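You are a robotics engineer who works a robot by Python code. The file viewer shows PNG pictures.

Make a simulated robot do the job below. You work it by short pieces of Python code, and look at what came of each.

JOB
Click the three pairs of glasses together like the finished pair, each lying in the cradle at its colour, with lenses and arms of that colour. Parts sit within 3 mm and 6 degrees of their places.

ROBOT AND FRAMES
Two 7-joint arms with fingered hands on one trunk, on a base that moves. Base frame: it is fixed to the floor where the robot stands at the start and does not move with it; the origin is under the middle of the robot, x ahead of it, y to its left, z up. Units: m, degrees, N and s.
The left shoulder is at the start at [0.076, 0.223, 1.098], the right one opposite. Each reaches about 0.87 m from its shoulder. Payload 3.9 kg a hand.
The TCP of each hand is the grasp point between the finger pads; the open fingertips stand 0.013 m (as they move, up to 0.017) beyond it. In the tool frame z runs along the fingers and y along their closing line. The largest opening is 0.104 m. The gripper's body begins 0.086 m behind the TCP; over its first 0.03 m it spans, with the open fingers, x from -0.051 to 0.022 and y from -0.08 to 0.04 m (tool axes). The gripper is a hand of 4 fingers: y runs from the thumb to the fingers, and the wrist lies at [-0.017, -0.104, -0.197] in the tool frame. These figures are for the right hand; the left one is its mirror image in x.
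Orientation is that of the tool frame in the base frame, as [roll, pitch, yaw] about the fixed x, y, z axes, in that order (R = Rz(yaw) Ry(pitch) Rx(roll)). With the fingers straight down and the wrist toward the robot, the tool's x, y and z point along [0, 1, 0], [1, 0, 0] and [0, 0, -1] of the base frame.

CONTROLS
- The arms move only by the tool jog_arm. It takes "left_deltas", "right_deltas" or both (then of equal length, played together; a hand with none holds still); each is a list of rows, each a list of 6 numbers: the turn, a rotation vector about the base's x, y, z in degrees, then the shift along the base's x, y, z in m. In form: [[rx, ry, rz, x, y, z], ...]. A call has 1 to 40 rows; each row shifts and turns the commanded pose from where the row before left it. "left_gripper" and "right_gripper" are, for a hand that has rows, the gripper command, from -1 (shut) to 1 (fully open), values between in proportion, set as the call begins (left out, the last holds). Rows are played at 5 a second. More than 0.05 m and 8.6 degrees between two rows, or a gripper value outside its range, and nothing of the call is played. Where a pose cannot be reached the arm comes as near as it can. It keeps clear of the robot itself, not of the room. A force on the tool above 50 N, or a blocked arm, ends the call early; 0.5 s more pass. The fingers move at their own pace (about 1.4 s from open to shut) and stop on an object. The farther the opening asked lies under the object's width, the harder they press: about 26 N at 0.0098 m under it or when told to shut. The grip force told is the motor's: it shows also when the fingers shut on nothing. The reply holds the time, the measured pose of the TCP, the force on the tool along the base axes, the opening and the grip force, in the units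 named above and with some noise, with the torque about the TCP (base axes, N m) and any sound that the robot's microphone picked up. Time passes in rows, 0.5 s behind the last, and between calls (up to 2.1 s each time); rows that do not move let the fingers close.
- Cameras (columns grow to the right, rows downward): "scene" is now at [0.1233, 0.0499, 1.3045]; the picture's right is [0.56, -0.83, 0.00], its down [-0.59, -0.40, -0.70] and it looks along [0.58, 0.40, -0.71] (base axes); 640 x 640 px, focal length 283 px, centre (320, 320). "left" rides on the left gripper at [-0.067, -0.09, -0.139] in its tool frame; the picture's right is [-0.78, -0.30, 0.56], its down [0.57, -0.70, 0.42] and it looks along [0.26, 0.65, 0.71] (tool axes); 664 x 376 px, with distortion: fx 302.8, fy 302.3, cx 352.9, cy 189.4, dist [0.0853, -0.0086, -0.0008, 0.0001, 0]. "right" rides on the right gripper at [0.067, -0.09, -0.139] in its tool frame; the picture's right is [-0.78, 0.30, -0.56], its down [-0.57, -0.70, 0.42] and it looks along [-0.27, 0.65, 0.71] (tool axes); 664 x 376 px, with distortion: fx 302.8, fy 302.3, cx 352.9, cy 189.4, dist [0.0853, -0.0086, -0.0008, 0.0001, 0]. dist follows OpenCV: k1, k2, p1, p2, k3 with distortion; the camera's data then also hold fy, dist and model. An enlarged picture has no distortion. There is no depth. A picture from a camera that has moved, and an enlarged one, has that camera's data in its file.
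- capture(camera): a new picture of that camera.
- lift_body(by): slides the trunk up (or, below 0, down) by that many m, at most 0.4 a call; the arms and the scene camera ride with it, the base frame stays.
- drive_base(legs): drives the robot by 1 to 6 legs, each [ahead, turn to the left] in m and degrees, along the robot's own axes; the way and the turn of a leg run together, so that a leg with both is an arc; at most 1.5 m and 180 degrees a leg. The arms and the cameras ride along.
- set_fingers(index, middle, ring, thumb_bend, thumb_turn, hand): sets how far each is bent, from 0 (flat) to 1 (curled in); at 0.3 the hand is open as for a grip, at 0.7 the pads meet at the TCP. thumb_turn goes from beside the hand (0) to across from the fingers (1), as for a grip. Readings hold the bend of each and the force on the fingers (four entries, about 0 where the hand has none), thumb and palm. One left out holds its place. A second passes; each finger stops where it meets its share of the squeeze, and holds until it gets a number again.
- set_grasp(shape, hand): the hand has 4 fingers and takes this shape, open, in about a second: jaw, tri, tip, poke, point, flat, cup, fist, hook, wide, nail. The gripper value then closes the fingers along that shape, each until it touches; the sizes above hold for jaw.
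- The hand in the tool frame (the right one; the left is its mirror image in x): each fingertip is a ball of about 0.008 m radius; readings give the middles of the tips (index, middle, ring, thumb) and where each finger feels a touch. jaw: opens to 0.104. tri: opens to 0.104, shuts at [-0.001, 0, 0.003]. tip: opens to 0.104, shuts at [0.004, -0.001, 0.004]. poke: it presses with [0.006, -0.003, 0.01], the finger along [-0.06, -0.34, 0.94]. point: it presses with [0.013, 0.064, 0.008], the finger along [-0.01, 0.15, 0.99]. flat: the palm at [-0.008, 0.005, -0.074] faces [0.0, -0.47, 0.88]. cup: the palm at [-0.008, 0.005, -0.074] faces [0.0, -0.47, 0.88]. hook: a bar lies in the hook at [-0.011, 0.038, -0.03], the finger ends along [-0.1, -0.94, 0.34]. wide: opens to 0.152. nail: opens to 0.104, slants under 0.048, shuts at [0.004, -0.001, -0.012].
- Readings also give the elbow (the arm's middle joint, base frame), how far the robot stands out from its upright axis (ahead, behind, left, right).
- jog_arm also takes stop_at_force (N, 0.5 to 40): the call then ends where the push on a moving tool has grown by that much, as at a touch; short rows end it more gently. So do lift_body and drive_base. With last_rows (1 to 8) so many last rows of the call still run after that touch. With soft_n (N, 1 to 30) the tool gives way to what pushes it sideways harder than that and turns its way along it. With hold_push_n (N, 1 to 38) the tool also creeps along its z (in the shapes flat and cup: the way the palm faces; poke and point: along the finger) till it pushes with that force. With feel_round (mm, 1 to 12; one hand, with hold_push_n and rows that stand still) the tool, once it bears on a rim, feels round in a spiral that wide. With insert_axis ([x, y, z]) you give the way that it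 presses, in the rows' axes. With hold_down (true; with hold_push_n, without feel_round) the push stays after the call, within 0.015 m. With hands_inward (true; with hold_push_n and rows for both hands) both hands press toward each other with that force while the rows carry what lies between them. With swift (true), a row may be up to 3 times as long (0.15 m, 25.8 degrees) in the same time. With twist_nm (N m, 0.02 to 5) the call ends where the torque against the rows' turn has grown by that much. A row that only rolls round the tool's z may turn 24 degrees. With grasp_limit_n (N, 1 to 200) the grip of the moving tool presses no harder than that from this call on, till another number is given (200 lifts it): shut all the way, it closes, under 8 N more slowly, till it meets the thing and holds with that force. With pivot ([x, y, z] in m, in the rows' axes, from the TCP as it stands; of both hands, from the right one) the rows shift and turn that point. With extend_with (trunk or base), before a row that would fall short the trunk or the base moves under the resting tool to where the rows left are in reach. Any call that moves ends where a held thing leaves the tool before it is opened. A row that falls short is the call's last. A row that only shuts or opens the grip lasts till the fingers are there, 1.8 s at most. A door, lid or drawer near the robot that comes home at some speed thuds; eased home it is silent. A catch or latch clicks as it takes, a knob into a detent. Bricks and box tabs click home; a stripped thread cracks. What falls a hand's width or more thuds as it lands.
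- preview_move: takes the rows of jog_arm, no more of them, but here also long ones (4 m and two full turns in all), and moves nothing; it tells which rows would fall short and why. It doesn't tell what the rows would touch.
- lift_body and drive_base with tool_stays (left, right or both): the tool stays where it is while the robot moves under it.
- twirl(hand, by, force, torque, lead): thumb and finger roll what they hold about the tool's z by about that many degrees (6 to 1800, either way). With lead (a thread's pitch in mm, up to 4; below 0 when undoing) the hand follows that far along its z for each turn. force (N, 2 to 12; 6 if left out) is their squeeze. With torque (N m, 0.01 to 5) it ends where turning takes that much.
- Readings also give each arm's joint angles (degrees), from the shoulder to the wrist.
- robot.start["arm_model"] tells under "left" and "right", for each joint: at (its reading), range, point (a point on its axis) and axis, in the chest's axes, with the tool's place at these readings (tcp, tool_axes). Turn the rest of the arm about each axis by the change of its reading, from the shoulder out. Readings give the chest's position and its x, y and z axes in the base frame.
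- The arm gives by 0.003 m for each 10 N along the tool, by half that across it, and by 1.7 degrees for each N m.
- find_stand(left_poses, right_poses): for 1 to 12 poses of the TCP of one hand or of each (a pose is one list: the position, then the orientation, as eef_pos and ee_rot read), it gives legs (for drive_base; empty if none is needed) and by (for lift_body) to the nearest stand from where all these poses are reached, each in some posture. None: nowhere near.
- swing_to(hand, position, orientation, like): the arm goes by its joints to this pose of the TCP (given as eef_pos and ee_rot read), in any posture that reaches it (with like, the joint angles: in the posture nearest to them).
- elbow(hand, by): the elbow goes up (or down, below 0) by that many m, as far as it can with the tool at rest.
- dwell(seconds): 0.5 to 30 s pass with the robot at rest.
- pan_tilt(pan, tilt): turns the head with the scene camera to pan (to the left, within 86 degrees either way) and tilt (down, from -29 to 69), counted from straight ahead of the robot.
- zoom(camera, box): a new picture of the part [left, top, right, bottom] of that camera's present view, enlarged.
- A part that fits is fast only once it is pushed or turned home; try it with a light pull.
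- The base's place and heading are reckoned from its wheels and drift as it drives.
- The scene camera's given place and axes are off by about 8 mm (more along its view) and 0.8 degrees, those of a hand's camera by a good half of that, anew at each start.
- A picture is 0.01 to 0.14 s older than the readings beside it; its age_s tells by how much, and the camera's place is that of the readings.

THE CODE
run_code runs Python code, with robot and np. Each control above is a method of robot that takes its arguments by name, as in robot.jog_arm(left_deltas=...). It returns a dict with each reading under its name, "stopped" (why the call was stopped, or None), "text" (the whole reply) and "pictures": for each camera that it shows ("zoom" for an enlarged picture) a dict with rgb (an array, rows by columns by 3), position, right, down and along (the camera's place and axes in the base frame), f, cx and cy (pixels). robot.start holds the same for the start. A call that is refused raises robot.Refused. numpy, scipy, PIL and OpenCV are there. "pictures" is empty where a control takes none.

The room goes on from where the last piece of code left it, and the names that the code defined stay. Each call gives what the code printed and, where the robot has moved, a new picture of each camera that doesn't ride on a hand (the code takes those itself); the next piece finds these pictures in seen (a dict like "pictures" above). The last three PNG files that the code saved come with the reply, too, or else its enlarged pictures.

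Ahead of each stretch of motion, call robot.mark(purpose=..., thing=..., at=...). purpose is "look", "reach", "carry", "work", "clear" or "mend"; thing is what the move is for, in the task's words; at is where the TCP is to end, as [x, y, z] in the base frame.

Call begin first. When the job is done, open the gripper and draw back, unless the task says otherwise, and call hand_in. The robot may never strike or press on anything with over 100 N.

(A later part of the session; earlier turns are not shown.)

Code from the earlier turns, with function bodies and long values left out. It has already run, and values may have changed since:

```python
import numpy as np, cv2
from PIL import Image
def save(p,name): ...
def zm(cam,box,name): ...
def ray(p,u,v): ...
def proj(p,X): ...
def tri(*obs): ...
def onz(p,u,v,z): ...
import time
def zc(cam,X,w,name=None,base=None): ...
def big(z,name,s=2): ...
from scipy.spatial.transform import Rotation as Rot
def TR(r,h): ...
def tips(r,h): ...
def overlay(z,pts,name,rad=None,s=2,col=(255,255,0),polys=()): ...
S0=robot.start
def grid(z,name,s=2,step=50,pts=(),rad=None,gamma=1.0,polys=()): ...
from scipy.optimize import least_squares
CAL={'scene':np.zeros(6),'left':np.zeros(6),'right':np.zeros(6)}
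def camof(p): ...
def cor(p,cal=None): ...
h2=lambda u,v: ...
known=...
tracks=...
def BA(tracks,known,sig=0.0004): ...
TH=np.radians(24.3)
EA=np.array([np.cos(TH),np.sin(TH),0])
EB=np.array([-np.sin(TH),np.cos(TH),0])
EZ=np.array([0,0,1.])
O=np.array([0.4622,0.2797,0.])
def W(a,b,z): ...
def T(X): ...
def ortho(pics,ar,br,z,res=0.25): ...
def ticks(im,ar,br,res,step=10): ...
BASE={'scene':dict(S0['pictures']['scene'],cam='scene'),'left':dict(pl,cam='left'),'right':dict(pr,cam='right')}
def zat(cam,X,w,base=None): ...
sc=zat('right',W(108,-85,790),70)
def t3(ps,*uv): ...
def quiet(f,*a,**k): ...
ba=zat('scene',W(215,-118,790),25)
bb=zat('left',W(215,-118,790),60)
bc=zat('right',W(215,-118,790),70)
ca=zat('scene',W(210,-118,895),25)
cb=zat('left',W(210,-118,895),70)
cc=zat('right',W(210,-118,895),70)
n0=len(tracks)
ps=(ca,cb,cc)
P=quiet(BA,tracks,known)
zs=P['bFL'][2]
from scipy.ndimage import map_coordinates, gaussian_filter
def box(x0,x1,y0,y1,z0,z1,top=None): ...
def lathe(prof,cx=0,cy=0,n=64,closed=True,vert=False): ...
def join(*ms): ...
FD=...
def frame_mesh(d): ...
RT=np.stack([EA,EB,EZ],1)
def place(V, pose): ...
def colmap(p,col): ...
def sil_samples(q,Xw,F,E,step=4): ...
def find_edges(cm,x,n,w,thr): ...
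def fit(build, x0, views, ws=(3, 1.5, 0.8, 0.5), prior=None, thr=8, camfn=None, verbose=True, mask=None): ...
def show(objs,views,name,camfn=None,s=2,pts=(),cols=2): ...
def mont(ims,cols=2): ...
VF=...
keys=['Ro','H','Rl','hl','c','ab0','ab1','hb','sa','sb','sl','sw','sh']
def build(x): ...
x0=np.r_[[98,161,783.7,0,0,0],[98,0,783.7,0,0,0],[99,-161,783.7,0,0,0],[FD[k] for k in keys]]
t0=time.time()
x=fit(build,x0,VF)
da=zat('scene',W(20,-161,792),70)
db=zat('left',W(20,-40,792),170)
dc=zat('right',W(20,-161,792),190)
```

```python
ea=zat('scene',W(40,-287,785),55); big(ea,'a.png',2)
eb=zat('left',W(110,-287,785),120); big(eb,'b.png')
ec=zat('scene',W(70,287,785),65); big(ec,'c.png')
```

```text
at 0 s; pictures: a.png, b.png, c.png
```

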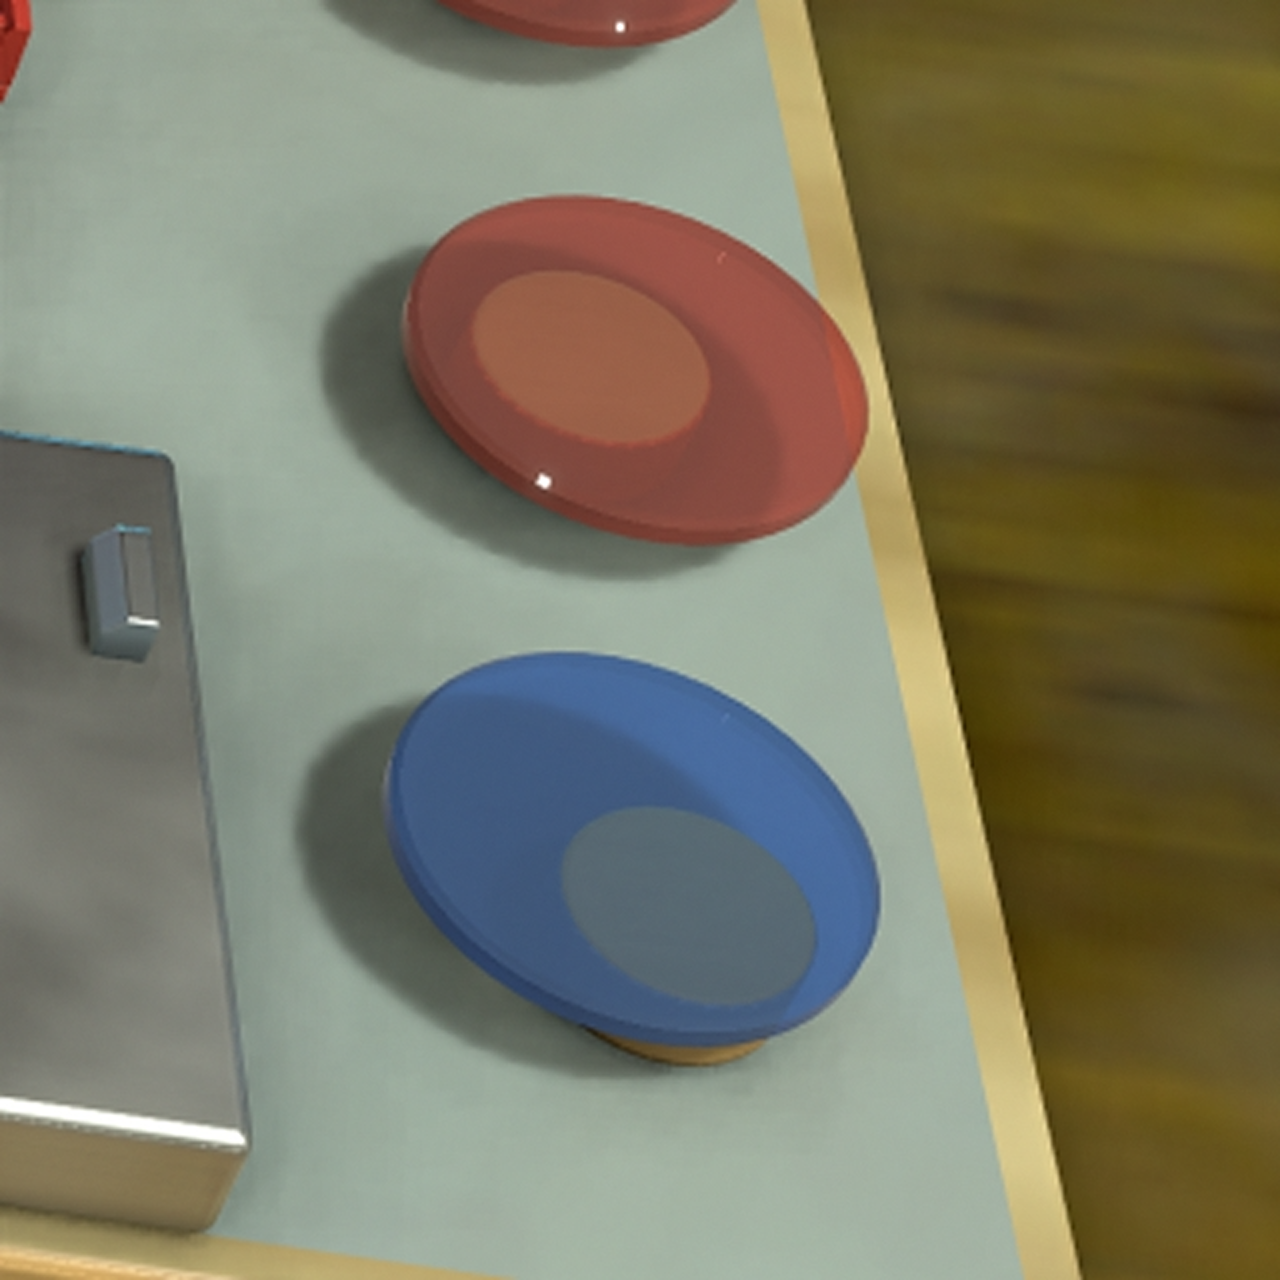

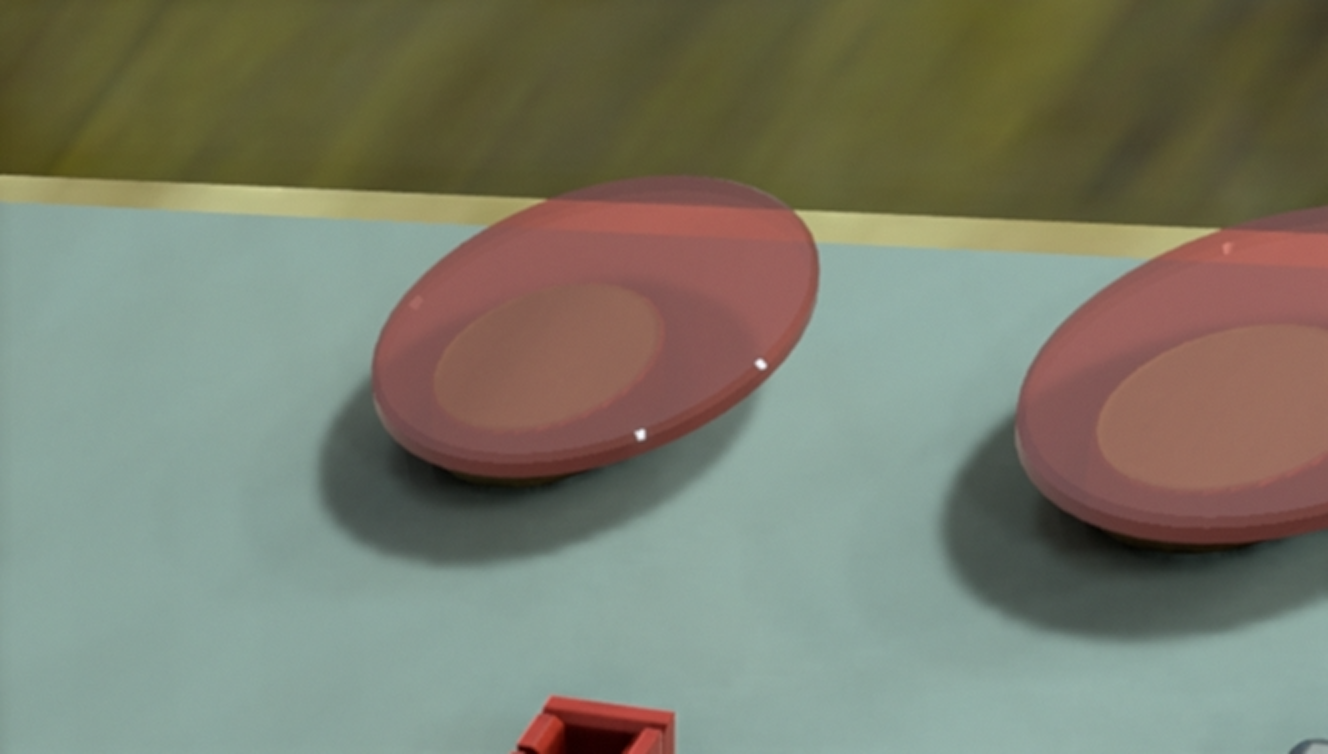

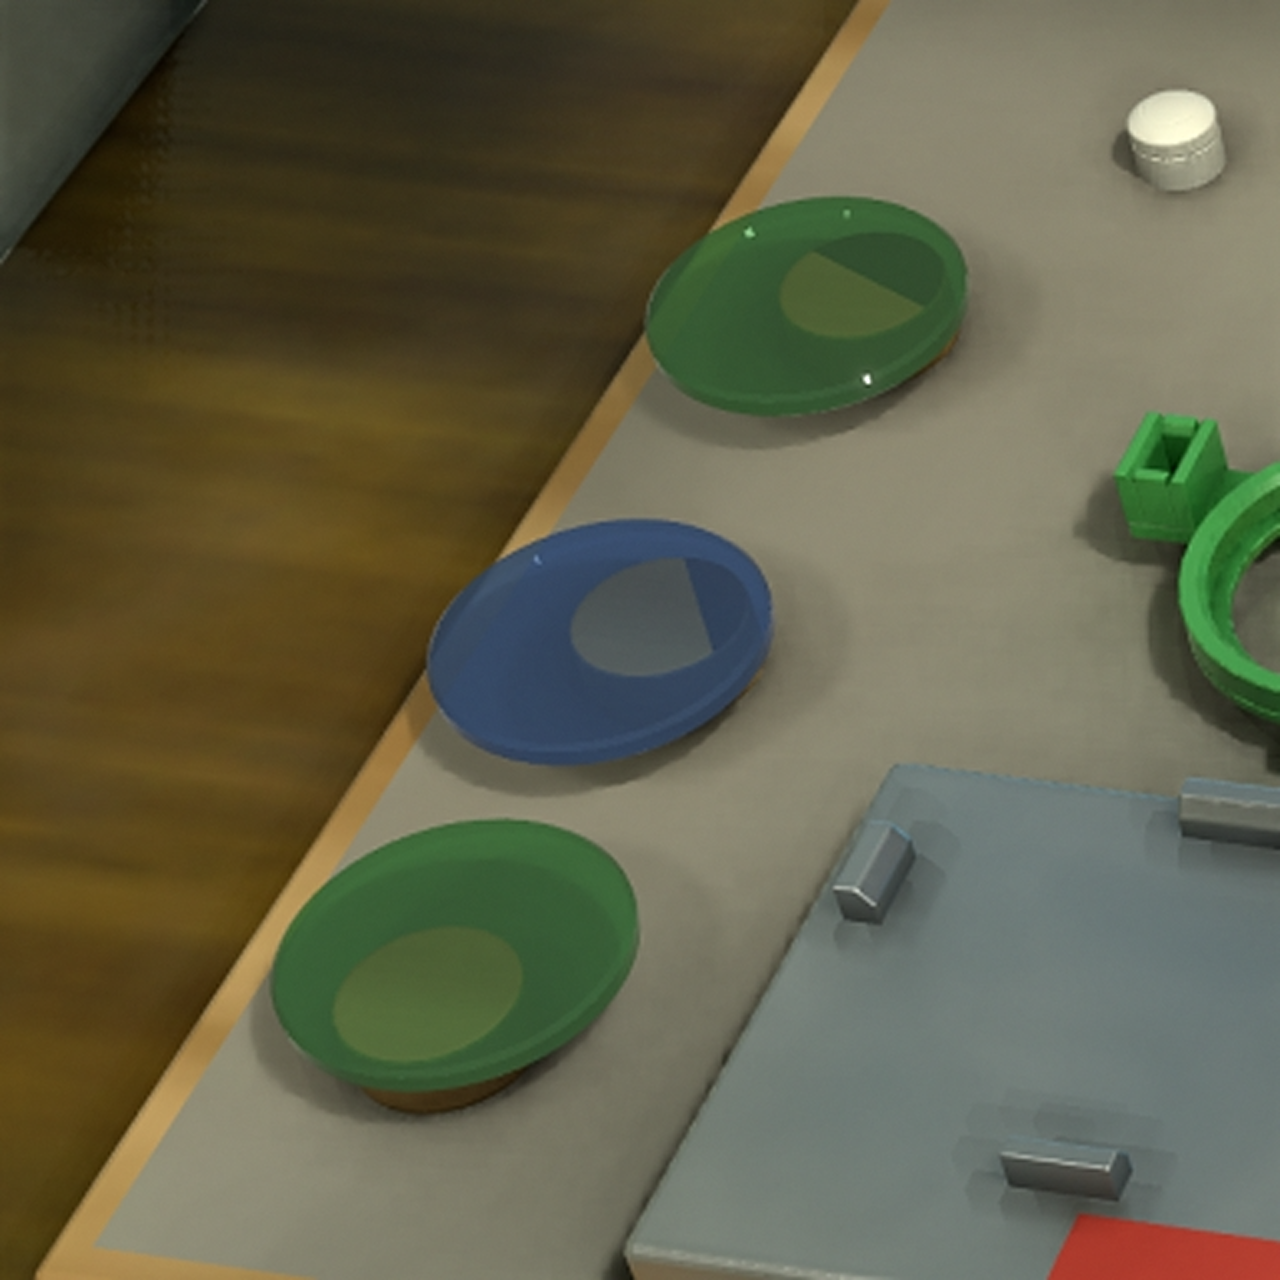

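```python
def lens_mesh(R,t): return join(lathe([(R-0.6,0),(R,0.6),(R,t-0.5),(R-0.5,t)],n=64,closed=False))
VL=[ea,eb,ec,zat('scene',W(140,-287,785),55),zat('right',W(140,-287,785),110),zat('right',W(70,-287,785),110),zat('right',W(10,-287,785),120)]
LC='rrbgbg'; L0=np.array([[142,-290],[73,-290],[11,-282],[136,291],[66,291],[8,284.]])
def buildL(x):
    V,F,E=lens_mesh(x[0],x[1]); return [(place(V,[x[3+2*i],x[4+2*i],x[2],0,0,0]),F,E,c) for i,c in enumerate(LC)]
xl=fit(buildL,np.r_[22.4,3,786.5,L0.ravel()],VL,ws=(4,2,1,0.5),verbose=True); print(xl[:3],xl[3:].reshape(-1,2))
ps=(da,dc)
lab={'NL':t3(ps,(381,928),(278,656)),'FL':t3(ps,(382,850),(308,577)),'FR':t3(ps,(887,918),(782,625)),'NR':t3(ps,(890,1000),(763,698)),
 'nearstopL_NLb':t3(ps,(303,820),(226,549)),'nearstopL_NRb':t3(ps,(417,835),(350,561)),'nearstopL_NLt':t3(ps,(305,788),(226,535)),'nearstopL_FLt':t3(ps,(309,770),(234,515)),
 'nearstopR_NRb':t3(ps,(972,913),(861,614)),'nearstopR_NRt':t3(ps,(980,881),(866,597)),
 'farstopL_NLb':t3(ps,(322,455),(377,186)),'farstopL_NRb':t3(ps,(429,469),(485,205)),'farstopL_FLt':t3(ps,(328,396),(386,146)),'farstopR_NRb':t3(ps,(949,535),(944,285)),'farstopR_FRt':t3(ps,(956,478),(954,249)),
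 'endR_NLb':t3(ps,(1220,701),(1122,429)),'endR_NRb':t3(ps,(1260,706),(1150,432)),'endR_NRt':t3(ps,(1273,674),(1159,419)),'btn':t3(ps,(640,729),(596,472))}
for k,o in lab.items():
    X,e=tri(*[(cor(p),u,v) for p,u,v in o]); print(k,np.round(T(X),1),e)
show(buildL(xl),[ea,ec],'a.png',s=1.2)
```

```text
view 0 scene obj 0 n 36/45 med|r| 0.02 mean 0.01
  view 0 scene obj 1 n 109/179 med|r| 0.04 mean -0.03
  view 0 scene obj 2 n 159/212 med|r| 0.04 mean -0.03
  view 1 left obj 0 n 32/173 med|r| 0.16 mean 0.12
  view 1 left obj 1 n 15/125 med|r| 0.15 mean 0.15
  view 2 scene obj 3 n 71/116 med|r| 0.05 mean 0.04
  view 2 scene obj 4 n 107/142 med|r| 0.03 mean 0.03
  view 2 scene obj 5 n 97/157 med|r| 0.05 mean 0.05
  view 3 scene obj 0 n 126/178 med|r| 0.04 mean -0.03
  view 3 scene obj 1 n 125/177 med|r| 0.03 mean -0.03
  view 4 right obj 0 n 82/119 med|r| 0.03 mean -0.00
  view 4 right obj 1 n 24/42 med|r| 0.04 mean 0.04
  view 5 right obj 0 n 12/14 med|r| 0.03 mean 0.02
  view 5 right obj 1 n 110/134 med|r| 0.03 mean 0.01
  view 5 right obj 2 n 44/50 med|r| 0.02 mean 0.01
  view 6 right obj 1 n 24/31 med|r| 0.07 mean 0.07
  view 6 right obj 2 n 86/142 med|r| 0.03 mean -0.03
[ 22.1175   3.6042 786.2772] [[ 142.2231 -289.4798]
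 [  73.6618 -289.6142]
 [  11.7695 -281.1988]
 [ 135.0372  290.2225]
 [  66.3034  289.967 ]
 [  10.3635  283.8572]]
NL [ -29.6 -130.6  792. ] [0.0, 0.0]
FL [ -17.9 -130.4  791.6] [0.1, 0.1]
FR [ -18.1 -189.6  792.8] [0.0, 0.0]
NR [ -29.6 -189.8  792.2] [0.1, 0.1]
nearstopL_NLb [ -15.4 -120.6  792.2] [0.1, 0.1]
nearstopL_NRb [ -15.  -134.4  791.8] [0.0, 0.0]
nearstopL_NLt [ -14.5 -120.4  797. ] [0.3, 0.3]
nearstopL_FLt [ -11.7 -120.6  797.2] [0.1, 0.1]
nearstopR_NRb [ -14.7 -199.9  791.6] [0.0, 0.0]
nearstopR_NRt [ -13.1 -199.9  795.9] [0.0, 0.0]
farstopL_NLb [  44.  -120.5  791.5] [0.2, 0.2]
farstopL_NRb [  44.1 -134.2  791.4] [0.1, 0.1]
farstopL_FLt [  48.4 -120.5  797.8] [0.1, 0.1]
farstopR_NRb [  44.  -199.4  792.2] [0.1, 0.1]
farstopR_FRt [  48.5 -199.3  797.9] [0.0, 0.0]
endR_NLb [  23.2 -231.8  791.4] [0.3, 0.3]
endR_NRb [  23.4 -236.5  791.3] [0.1, 0.1]
endR_NRt [  24.1 -236.7  796.9] [0.3, 0.3]
btn [   1.2 -160.   797.7] [0.1, 0.1]
at 0 s; pictures: a.png
```

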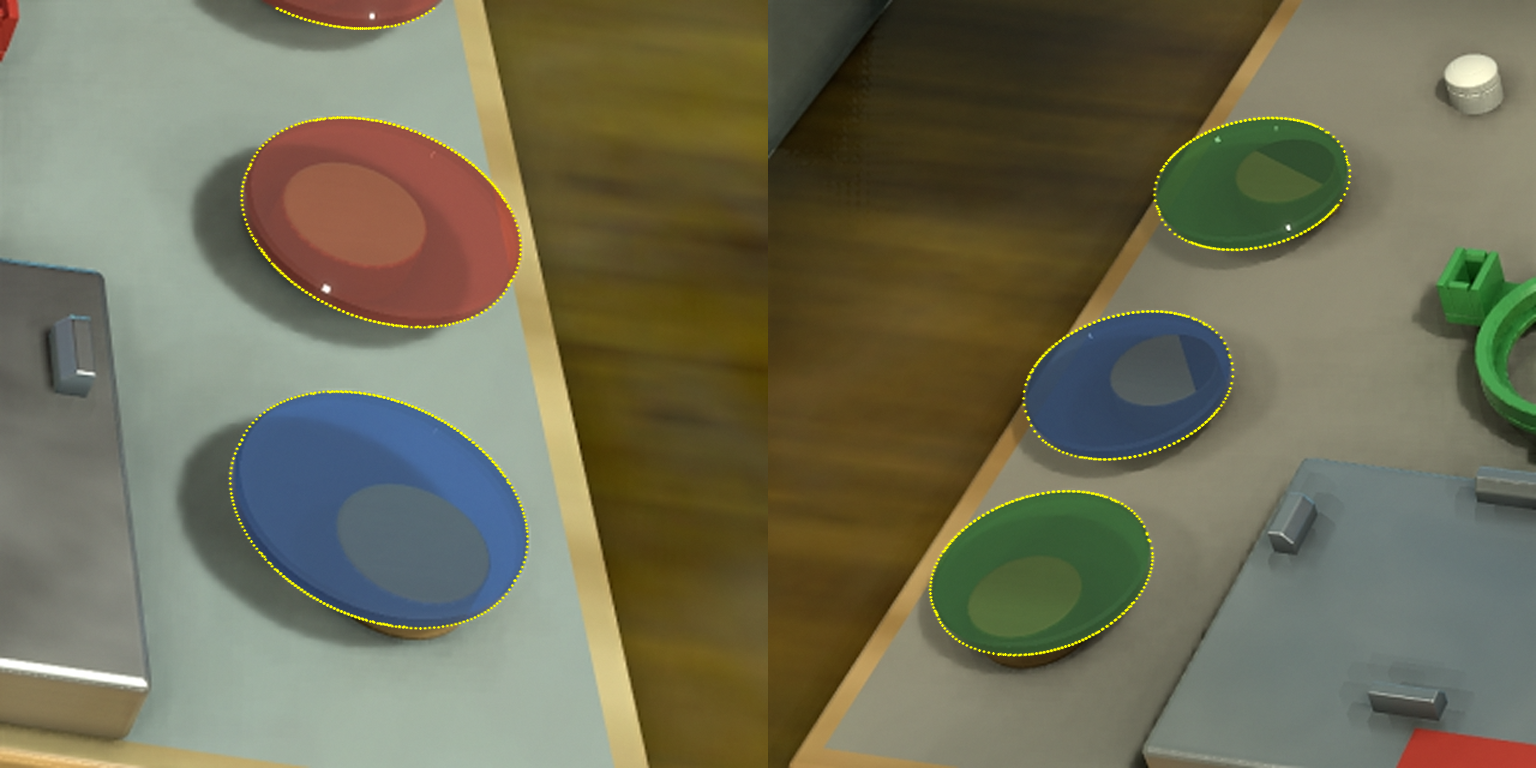

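```python
q=cor(BASE['scene'])
for nm,uv,z in [('desk far-left',(240,228),0.77),('desk near-left',(149,347),0.77),('desk left mid',(190,293),0.77),('desk far',(292,232),0.77),('floor/wall',(228,450),0.0),('curtain foot',(340,241),0.77),('curtain foot2',(470,247),0.77),('desk near',(600,407),0.77),('bottle',(500,276),0.77),('flat bottle',(530,328),0.77),('pump',(580,350),0.77)]:
    print(nm,np.round(T(onz(q,*uv,z))))
print('elbow',T(S0['left_elbow']),'shoulder',T([0.076,0.223,1.098]),'right tcp',T(S0['right_eef_pos']),'left tcp',T(S0['left_eef_pos']))
w=robot.zoom(camera='scene',box=[0,150,330,480])['pictures']['zoom']; big(w,'a.png',1.5)
w=robot.zoom(camera='left',box=[0,100,400,376])['pictures']['zoom']; big(w,'b.png',1.5)
```

```text
desk far-left [539. 420. 770.]
desk near-left [-57. 416. 770.]
desk left mid [147. 418. 770.]
desk far [544. 214. 770.]
floor/wall [-22. 422.   0.]
curtain foot [511.  27. 770.]
curtain foot2 [ 549. -427.  770.]
desk near [ -37. -573.  770.]
bottle [ 390. -487.  770.]
flat bottle [ 171. -506.  770.]
pump [ 116. -599.  770.]
elbow [-195.0013  299.8078  976.9   ] shoulder [-375.3168  107.2503 1098.    ] right tcp [ -83.4763 -288.3996 1067.2   ] left tcp [  63.1505   93.935  1051.6   ]
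at 0 s; pictures: a.png, b.png
```

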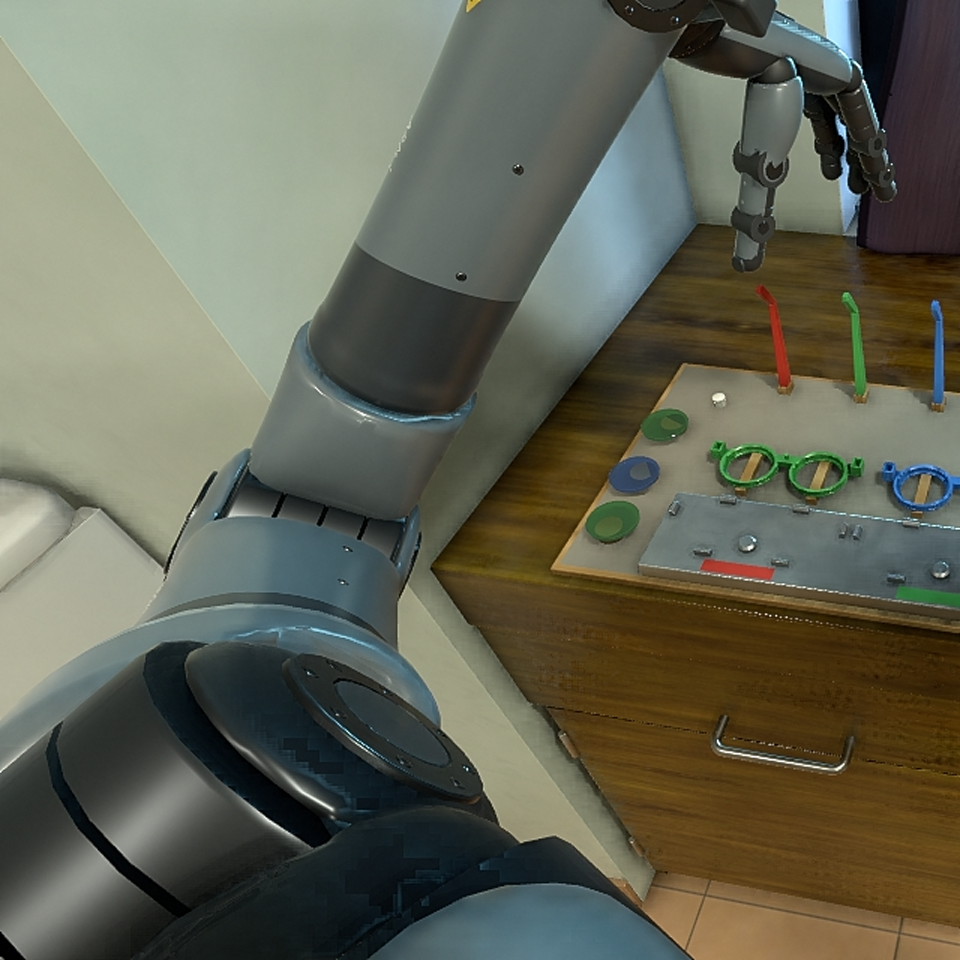

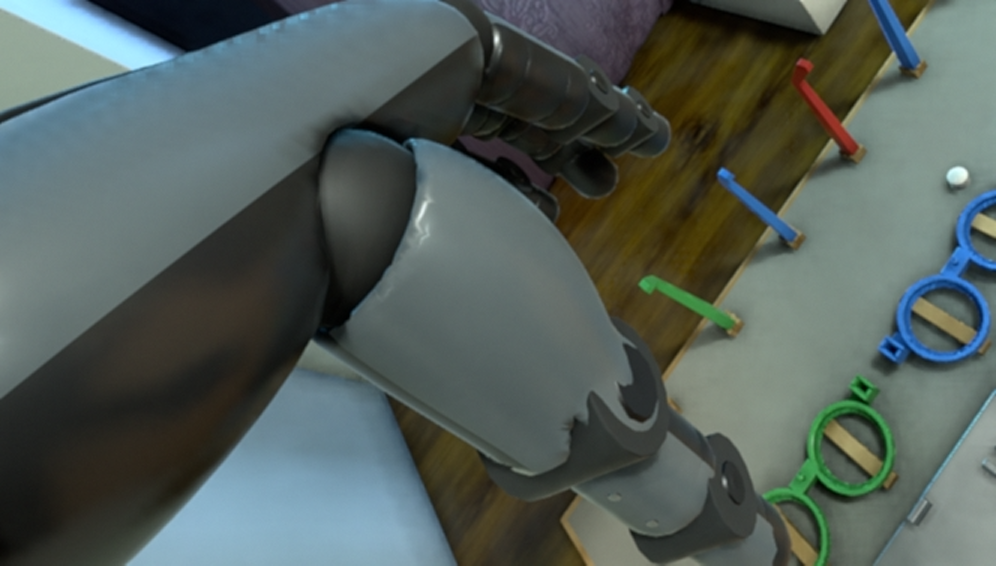

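```python
AM=S0['arm_model']
def fk(h,qd,chest=np.array([0.0011,-0.0007,1.0972])):
    m=AM[h]; R=np.eye(3); t=np.zeros(3); pts=[];axs=[]
    for i in range(7):
        p=np.array(m['point'][i]); a=np.array(m['axis'][i]); a=a/np.linalg.norm(a)
        pts.append(R@p+t+chest); axs.append(R@a)
        Ri=Rot.from_rotvec(a*np.radians(qd[i]-m['at'][i])).as_matrix(); t=t+R@(p-Ri@p); R=R@Ri
    return R@np.array(m['tcp'])+t+chest, R@np.array(m['tool_axes']).T, np.array(pts), np.array(axs)
def ik(h,pos,Rm,q0,chest=np.array([0.0011,-0.0007,1.0972]),w=0.002):
    rg=np.array(AM[h]['range']); q0=np.clip(np.array(q0,float),rg[:,0]+1,rg[:,1]-1)
    def r(q):
        t,R,_,_=fk(h,q,chest); return np.r_[(t-pos)*100,Rot.from_matrix(R@Rm.T).as_rotvec()*20,(q-q0)*w]
    s=least_squares(r,q0,bounds=(rg[:,0],rg[:,1])); return s.x,np.linalg.norm(s.fun[:3])*10
def ORI(psi,lean=0,pitch=0):
    # psi: fingers' direction turned from +a toward -b; lean: about the closing line; pitch: about tool x
    R0=np.array([[0,1,0],[1,0,0],[0,0,-1.]]).T
    return Rot.from_euler('z',np.degrees(TH)-psi,degrees=True).as_matrix()@R0@Rot.from_euler('y',lean,degrees=True).as_matrix()@Rot.from_euler('x',pitch,degrees=True).as_matrix()
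poses=[('frameB',W(96,32,795),ORI(38)),('cradleB',W(17,-128,800),ORI(38)),('frameG',W(96,193,795),ORI(38)),('cradleR',W(17,193,800),ORI(38)),
('lensRfar',W(142,-290,792),ORI(38)),('lensRnear',W(12,-281,792),ORI(38)),('lensLfar',W(135,290,792),ORI(10)),('lensLmid',W(66,290,792),ORI(28)),('lensLnear',W(10,284,792),ORI(28)),
('cap3',W(207,-221,786),ORI(10)),('cap1',W(185,255,786),ORI(0)),
('armR90',W(222,-197,870),ORI(90)),('armL90',W(222,197,870),ORI(90)),('sockR90',W(29,-226,900),ORI(90)),('sockL90',W(29,226,900),ORI(90)),
('armR0',W(222,-197,850),ORI(0)),('armL0',W(222,197,850),ORI(0)),('sockR0',W(29,-226,880),ORI(0)),('sockL0',W(29,226,880),ORI(0)),('sockL0hi',W(29,226,1000),ORI(0))]
for dz in (0,0.1):
    print('trunk',dz); ch=np.array([0.0011,-0.0007,1.0972+dz])
    for nm,X,Rm in poses:
        qq,e=ik('left',X,Rm,S0['left_joint angles'],ch); _,_,pts,_=fk('left',qq,ch)
        print('%-9s err %.1f'%(nm,e),np.round(qq),'elbow',np.round(T(pts[3])),'wrist',np.round(T(pts[5])))
t,R=TR(S0,'left'); X,Rm=poses[0][1:]
pv=robot.preview_move(left_deltas=[list(np.degrees(Rot.from_matrix(Rm@R.T).as_rotvec()))+list(X-t)]); print(pv)
```

```text
trunk 0
frameB    err 0.0 [  1.  46.  -1. 117.  45. -72.   7.] elbow [-265.  284.  896.] wrist [ 24. 110. 991.]
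cradleB   err 0.0 [ 12.  39. -26. 125.  24. -79.  31.] elbow [-232.  226.  876.] wrist [-55. -50. 996.]
frameG    err 0.0 [-10.  44.  23. 111.  59. -76. -17.] elbow [-313.  307.  896.] wrist [ 24. 271. 991.]
cradleR   err 0.0 [-22.  35.  30. 127.  58. -80. -16.] elbow [-386.  304.  881.] wrist [-55. 271. 996.]
lensRfar  err 0.0 [ 44.  18. -33.  76.  23. -69.  27.] elbow [-149.   51.  919.] wrist [  70. -212.  988.]
lensRnear err 0.0 [ 31.  22. -41. 104.  15. -81.  40.] elbow [-188.  101.  875.] wrist [ -60. -203.  988.]
lensLfar  err 0.0 [ -9.  46.  25. 101.  47. -70.   3.] elbow [-306.  314.  906.] wrist [ 35. 325. 988.]
lensLmid  err 0.0 [-17.  39.  36. 110.  59. -78. -20.] elbow [-353.  310.  889.] wrist [-18. 354. 989.]
lensLnear err 0.0 [-24.  32.  40. 121.  58. -80. -21.] elbow [-404.  298.  877.] wrist [-74. 348. 989.]
cap3      err 0.0 [ 46.  20. -32.  68.  14. -73.  50.] elbow [-138.   57.  931.] wrist [ 107. -186.  982.]
cap1      err 0.0 [ -0.  49.  13.  94.  37. -68.  20.] elbow [-262.  301.  914.] wrist [ 81. 272. 982.]
armR90    err 0.1 [ 68.  24. -14.  39.  65. -83. -56.] elbow [ -90.   30. 1040.] wrist [ 239.  -93. 1067.]
armL90    err 0.1 [  54.   56.    1.   34.   73. -103.  -87.] elbow [-100.  204. 1053.] wrist [ 239.  301. 1067.]
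sockR90   err 0.0 [ 39.  31. -19. 106.  64. -90. -17.] elbow [-139.  125.  925.] wrist [  46. -122. 1096.]
sockL90   err 0.0 [  -0.   50.   39.  105.   92. -115.  -58.] elbow [-264.  314.  928.] wrist [  46.  330. 1097.]
armR0     err 0.0 [ 51.  24. -31.  70.  15. -83.  56.] elbow [-119.   60.  957.] wrist [ 118. -180. 1046.]
armL0     err 0.0 [ 13.  54.   6.  93.  38. -75.  26.] elbow [-209.  285.  940.] wrist [ 118.  214. 1046.]
sockR0    err 0.0 [  40.   24.  -40.  109.   10. -110.   73.] elbow [-152.   87.  909.] wrist [ -75. -209. 1076.]
sockL0    err 0.0 [-18.  38.  31. 134.  37. -91.  24.] elbow [-362.  308.  886.] wrist [ -75.  243. 1076.]
sockL0hi  err 0.0 [  -4.   49.   41.  134.   49. -110.   27.] elbow [-280.  316.  920.] wrist [ -75.  243. 1196.]
trunk 0.1
frameB    err 0.0 [ -2.  40.  -7. 107.  38. -60.   3.] elbow [-288.  270.  974.] wrist [ 24. 110. 991.]
cradleB   err 0.0 [  5.  33. -30. 114.  15. -66.  27.] elbow [-274.  217.  949.] wrist [-55. -50. 996.]
frameG    err 0.0 [-12.  41.  15. 102.  57. -63. -23.] elbow [-327.  300.  985.] wrist [ 24. 271. 992.]
cradleR   err 0.0 [-26.  35.  19. 118.  54. -63. -21.] elbow [-405.  306.  983.] wrist [-55. 271. 997.]
lensRfar  err 0.0 [ 40.  13. -34.  63.  18. -56.  25.] elbow [-173.   38.  997.] wrist [  70. -212.  988.]
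lensRnear err 0.0 [ 24.  17. -43.  93.   7. -67.  38.] elbow [-226.  100.  948.] wrist [ -60. -203.  988.]
lensLfar  err 0.0 [-10.  43.  17.  91.  44. -56.  -0.] elbow [-315.  302.  990.] wrist [ 35. 325. 988.]
lensLmid  err 0.0 [-19.  38.  27. 101.  58. -63. -26.] elbow [-367.  305.  983.] wrist [-18. 354. 989.]
lensLnear err 0.0 [-28.  31.  30. 112.  56. -64. -26.] elbow [-423.  298.  979.] wrist [-74. 348. 989.]
cap3      err 0.0 [ 44.  15. -35.  53.   9. -58.  52.] elbow [-157.   39. 1012.] wrist [ 107. -186.  982.]
cap1      err 0.0 [  0.  43.   7.  84.  32. -55.  18.] elbow [-270.  279.  990.] wrist [ 81. 272. 982.]
armR90    err 2.3 [ 71.  23. -36.  21.  86. -68. -68.] elbow [ -95.   12. 1144.] wrist [ 234.  -91. 1067.]
armL90    err 4.1 [ 54.  54. -19.  21.  89. -90. -97.] elbow [ -97.  189. 1143.] wrist [ 230.  299. 1069.]
sockR90   err 0.0 [ 31.  29. -24. 102.  58. -80. -24.] elbow [-170.  137.  993.] wrist [  46. -122. 1096.]
sockL90   err 0.0 [  -5.   44.   33.  102.   83. -107.  -68.] elbow [-292.  301.  998.] wrist [  46.  330. 1097.]
armR0     err 0.0 [ 46.  20. -34.  61.  10. -71.  59.] elbow [-141.   53. 1028.] wrist [ 118. -180. 1046.]
armL0     err 0.0 [ 10.  47.   2.  85.  31. -63.  25.] elbow [-226.  268. 1008.] wrist [ 118.  214. 1046.]
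sockR0    err 0.0 [ 30.  21. -44. 102.   1. -97.  74.] elbow [-192.  101.  971.] wrist [ -75. -209. 1076.]
sockL0    err 0.0 [-25.  33.  22. 128.  28. -74.  23.] elbow [-406.  298.  977.] wrist [ -75.  243. 1076.]
sockL0hi  err 0.0 [-16.  39.  33. 135.  39. -94.  24.] elbow [-350.  309.  989.] wrist [ -75.  243. 1196.]
{'stopped': None, 'text': 'every row is in reach\nleft fingertips at the last pose, as now bent (base frame): [[0.592, 0.323, 0.791], [0.598, 0.345, 0.79], [0.604, 0.368, 0.794], [0.479, 0.363, 0.793]]', 'every row is in reach': '', 'left fingertips at the last pose, as now bent (base frame)': [[0.592, 0.323, 0.791], [0.598, 0.345, 0.79], [0.604, 0.368, 0.794], [0.479, 0.363, 0.793]], 'pictures': {}}
at 0 s; pictures: scene
```

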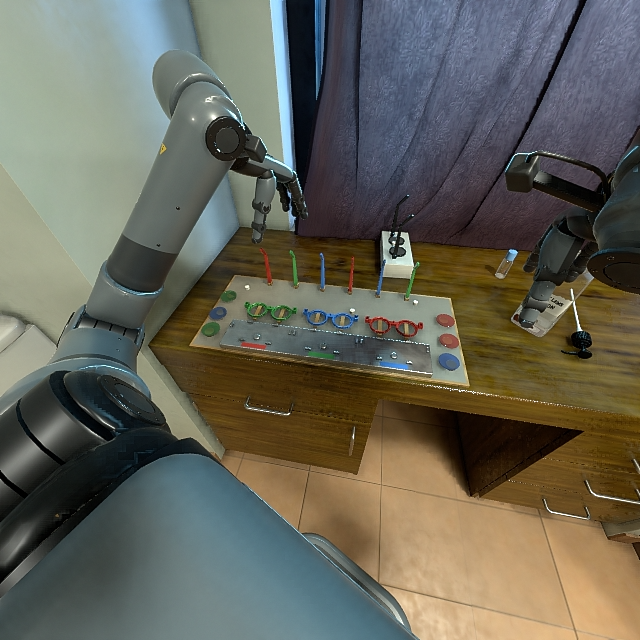

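```python
for i in range(3):
    c=robot.capture(camera='left'); print([k for k in c.keys()][:8], c.get('time'), c.get('left_eef_pos'), c.get('left_ee_rot'), c['pictures']['left']['position'], c['pictures']['left']['along'])
print(c['text'])
```

```text
['stopped', 'text', 'taken', 'pictures'] None None None [0.393  0.3263 1.1896] [ 0.6481  0.265  -0.714 ]
['stopped', 'text', 'taken', 'pictures'] None None None [0.393  0.3263 1.1896] [ 0.6481  0.265  -0.714 ]
['stopped', 'text', 'taken', 'pictures'] None None None [0.393  0.3263 1.1896] [ 0.6481  0.265  -0.714 ]
taken
at 0 s; pictures: none, as the robot has not moved
```

```python
LOG=[]
def note(r,tag=''):
    global last
    last=r; LOG.append((tag,{k:v for k,v in r.items() if k!='pictures'}))
    t,R=TR(r,'left')
    print(tag,'t=%.1f'%r['time'],'stop:',r['stopped'],'| tcp',np.round(T(t),1),r['left_ee_rot'],'F',r['left_wrist_force'],'w %.1f'%(r['left_gripper_width']*1000),'grip',r['left_grip_force'],'ff',r['left_finger forces'])
    std={'stopped','text','time','pictures','trunk travel left (down, up)','robot x, y, heading','stands out','chest position','chest axes','head pan, tilt'}
    ex={k:v for k,v in r.items() if k not in std and not k.startswith('right_') and k not in ('left_eef_pos','left_ee_rot','left_wrist_force','left_ft_torque','left_gripper_width','left_grip_force','left_shape','left_bend','left_finger forces','left_fingertips','left_joint angles','left_elbow')}
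    if ex: print('   ',ex)
    return r
robot.mark(purpose='reach',thing='green frame',at=[float(v) for v in W(96,193,792)])
r=note(robot.set_grasp(shape='tip',hand='left'),'tip'); print(r['text'])
p=robot.capture(camera='left')['pictures']['left']; print(p['position'],p['along']); p['cam']='left'
overlay(cor(p),tips(r,'left'),'a.png',0.008)
c=robot.zoom(camera='scene',box=[215,135,335,255])['pictures']['zoom']; overlay(cor(c),tips(r,'left'),'c.png',0.008,s=1.5); print(c['position'],c['along'])
```

```text
tip t=0.9 stop: None | tcp [  63.1   94.  1051.7] [180.0, -0.1, 90.0] F [0.2, -0.7, -0.5] w 98.1 grip 0.0 ff [0.0, 0.0, 0.0, 0.0, 0.0, 0.0]
time: 0.9
left_eef_pos: [0.481, 0.3913, 1.0517]
left_ee_rot: [180.0, -0.1, 90.0]
left_wrist_force: [0.2, -0.7, -0.5]
left_ft_torque: [0.0, -0.01, 0.01]
left_gripper_width: 0.0981
left_grip_force: 0.0
left_shape: tip
left_bend: [0.32, 0.9, 0.92, 0.3, 0.98]
left_finger forces: [0.0, 0.0, 0.0, 0.0, 0.0, 0.0]
left_fingertips: [[-0.012, 0.0578, 0.0035], [0.0101, -0.0028, -0.0412], [0.0298, -0.0088, -0.0486], [-0.0004, -0.0596, 0.0007]]
left_joint angles: [16.4, 59.8, 22.9, 127.2, 64.2, -106.4, 26.0]
left_elbow: [0.1611, 0.4727, 0.9769]
right_eef_pos: [0.5048, -0.0174, 1.0673]
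right_ee_rot: [-180.0, 0.0, 90.0]
right_wrist_force: [-0.7, -0.3, 0.4]
right_ft_torque: [-0.04, 0.03, -0.01]
right_gripper_width: 0.1036
right_grip_force: 0.2
right_shape: jaw
right_bend: [0.3, 0.3, 0.3, 0.3, 0.98]
right_finger forces: [0.1, 0.1, 0.0, 0.1, 0.0, 0.1]
right_fingertips: [[0.0122, 0.0588, 0.0028], [-0.0113, 0.0599, 0.0041], [-0.0347, 0.0588, 0.0002], [-0.0004, -0.0598, 0.0007]]
right_joint angles: [79.1, 49.1, -49.2, 126.0, 64.0, -105.5, 83.4]
right_elbow: [0.3452, -0.3554, 1.124]
trunk travel left (down, up): [-0.55, 0.39]
robot x, y, heading: [-0.0015, -0.0016, -0.0]
stands out: [0.582, 0.235, 0.553, 0.425]
chest position: [0.001, -0.0007, 1.0972]
chest axes: [[1.0, 0.0, -0.0001], [0.0, 1.0, -0.0001], [0.0001, 0.0001, 1.0]]
head pan, tilt: [34.3, 45.3]
[0.3929 0.3263 1.1897] [ 0.6482  0.2652 -0.7139]
[0.1233 0.0499 1.3045] [ 0.5815  0.396  -0.7107]
at 1 s; pictures: scene, a.png, c.png
```

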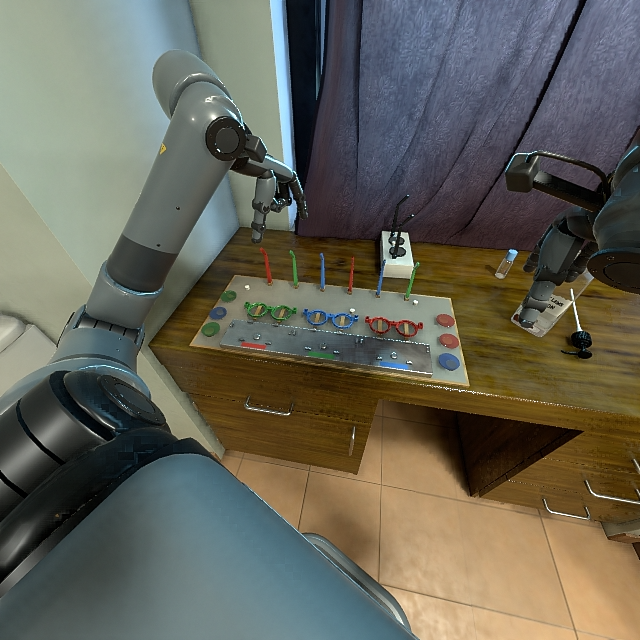

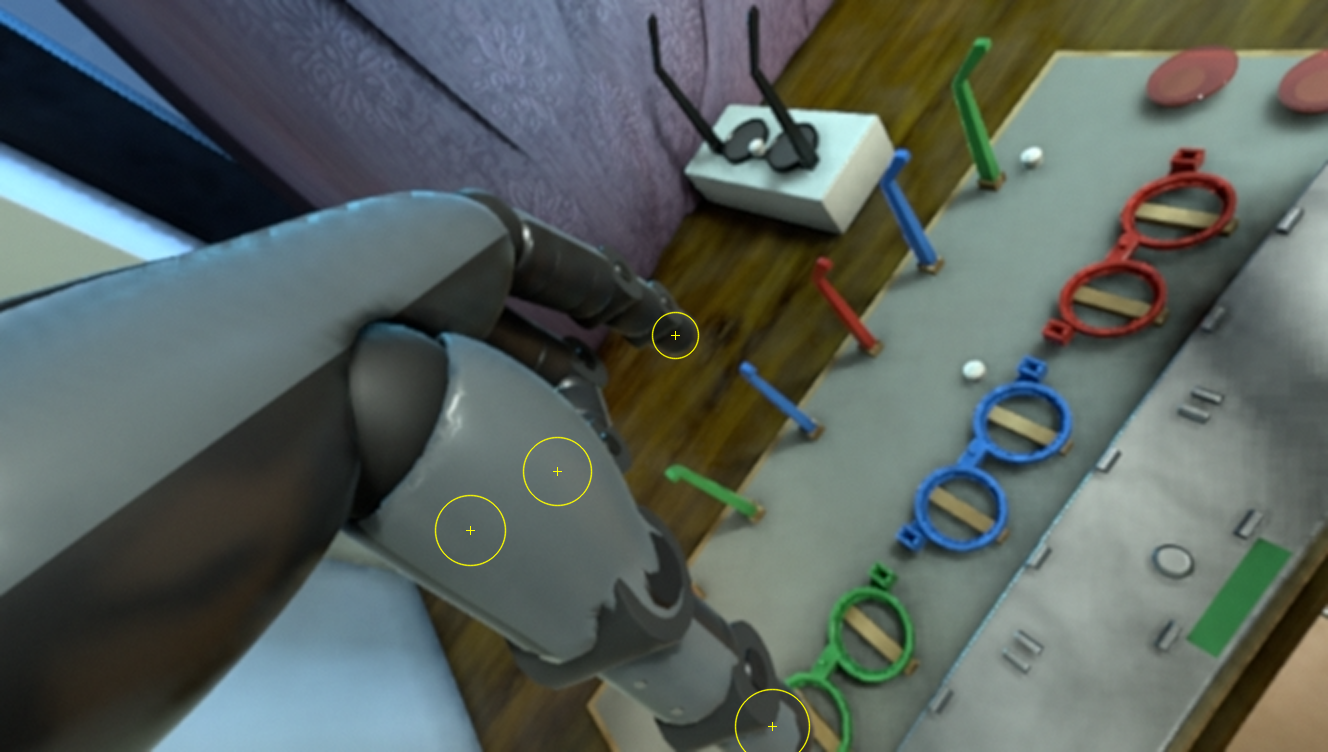

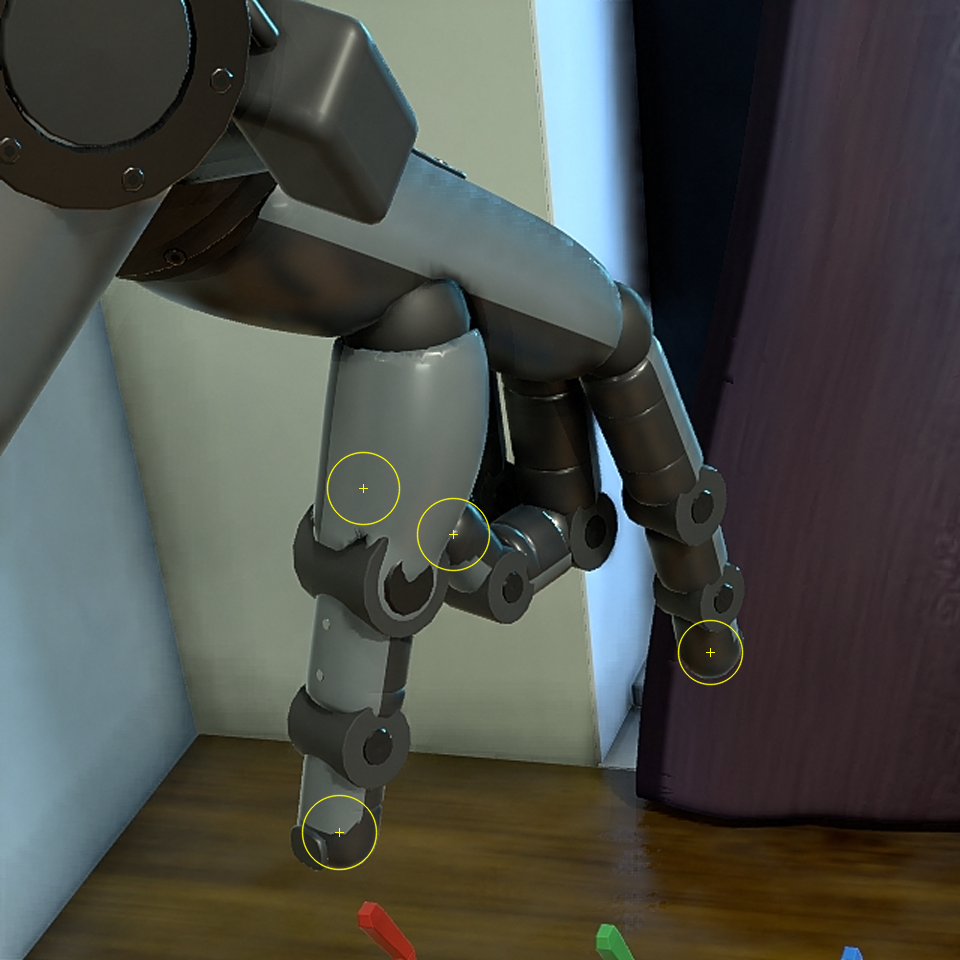

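```python
from scipy.spatial.transform import Slerp
from scipy.ndimage import gaussian_filter1d
def path_rows(t0,R0,wps,v=0.2,wv=35.,rnd=0.015,ramp=0.5,minrows=2):
    P_=[t0]+[np.array(w[0],float) for w in wps]; Rs=[R0]
    for w in wps: Rs.append(w[1] if w[1] is not None else Rs[-1])
    Rs=Rot.from_matrix(np.array(Rs)); vs=[w[2] if len(w)>2 else v for w in wps]
    d=[max(np.linalg.norm(P_[i+1]-P_[i])/vs[i],np.degrees((Rs[i+1]*Rs[i].inv()).magnitude())/wv,1e-3) for i in range(len(wps))]
    s=np.r_[0,np.cumsum(d)]; dt=0.005; ramp=min(ramp,max(0.1,s[-1])); k=max(1,int(ramp/dt))
    tt=np.clip(np.arange(-k,int(s[-1]/dt)+k+2)*dt,0,s[-1])
    X=np.stack([np.interp(tt,s,np.array(P_)[:,j]) for j in range(3)],1)
    rv=(Slerp(s,Rs)(tt)*Rs[0].inv()).as_rotvec(); ker=np.ones(k)/k
    Y=np.stack([np.convolve(c,ker,'valid') for c in np.c_[X,rv].T],1)
    n=max(minrows,int(np.ceil((len(Y)-1)*dt/0.2-0.05))); Y=Y[np.round(np.linspace(0,len(Y)-1,n+1)).astype(int)]
    Q=Rot.from_rotvec(Y[:,3:])
    return [[float(a) for a in np.r_[np.degrees((Q[i+1]*Q[i].inv()).as_rotvec()),Y[i+1,:3]-Y[i,:3]]] for i in range(n)]
def gv(wmm): return float(np.clip(wmm/52.-1,-1,1))
def go(wps,w=None,tag='',pre=0,post=0,v=0.2,ramp=0.5,right=None,**k):
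    t,R=TR(last,'left'); rows=[[0.]*6]*pre+path_rows(t,R,wps,v=v,ramp=ramp)+[[0.]*6]*post
    if w is not None: k['left_gripper']=gv(w)
    if right is not None:
        rr=path_rows(*TR(last,'right'),right,v=0.12); n=max(len(rr),len(rows)); rows+=[[0.]*6]*(n-len(rows)); k['right_deltas']=rr+[[0.]*6]*(n-len(rr))
    r=robot.jog_arm(left_deltas=rows,**k); note(r,tag+'[%d]'%len(rows))
    t,R=TR(r,'left'); Rw=[x[1] for x in wps if x[1] is not None]
    print('    err mm',np.round(T(t)-T(wps[-1][0]),2),'deg',np.round(RT.T@np.degrees(Rot.from_matrix(R@Rw[-1].T).as_rotvec()),2) if Rw else '','elbow',np.round(T(r['left_elbow'])),'chest z',r['chest position'][2])
    return r
def mark(p,thing,X): robot.mark(purpose=p,thing=thing,at=[round(float(v),4) for v in X])
def snap():
    global BASE
    BASE={}
    for c in ('scene','left','right'):
        BASE[c]=robot.capture(camera=c)['pictures'][c]; BASE[c]['cam']=c
for p in VF+VL+[o[0] for t_ in tracks.values() for o in t_]+[k_[0] for k_ in known]: p['cam']=camof(p)
# start-pose views kept for calibration
V0=VF+[da,dc,zat('scene',W(-20,0,792),90),zat('scene',W(-20,161,792),90),zat('left',W(-22,0,792),130),zat('right',W(-22,-161,792),150)]
for b in (195,117,39,-39,-117,-195): V0.append(zat('scene',W(215,b,845),70))
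for b in (117,39,-39,-117,-195): V0.append(zat('left',W(215,b,845),200))
for b in (-117,-195): V0.append(zat('right',W(215,b,845),200))
X=W(90,185,900); mark('reach','green frame',W(96,193,792))
r=go([(X,ORI(31))],w=63,tag='above green')
print(r['left_fingertips'],r['left_joint angles'])
snap(); overlay(cor(BASE['left']),tips(r,'left')[[0,3]],'a.png',0.008)
```

```text
above green[7] t=2.8 stop: None | tcp [ 91.7 184.8 898.5] [179.7, 0.2, 83.2] F [-0.1, -0.2, -0.2] w 63.4 grip 0.1 ff [0.1, 0.0, 0.1, 0.1, 0.1, 0.1]
    {"left joints allow a turn about the tool's z of": [180.0, -80.0]}
    err mm [ 1.69 -0.16 -1.5 ] deg [-0.33 -0.15 -0.1 ] elbow [-290.  320.  920.] chest z 1.0974
[[-0.0098, 0.0379, 0.0046], [0.0111, -0.0031, -0.0449], [0.0301, -0.0071, -0.0543], [-0.0002, -0.0396, 0.0034]] [-6.3, 49.5, 29.1, 119.1, 60.3, -86.5, -1.6]
at 3 s; pictures: scene, a.png
```

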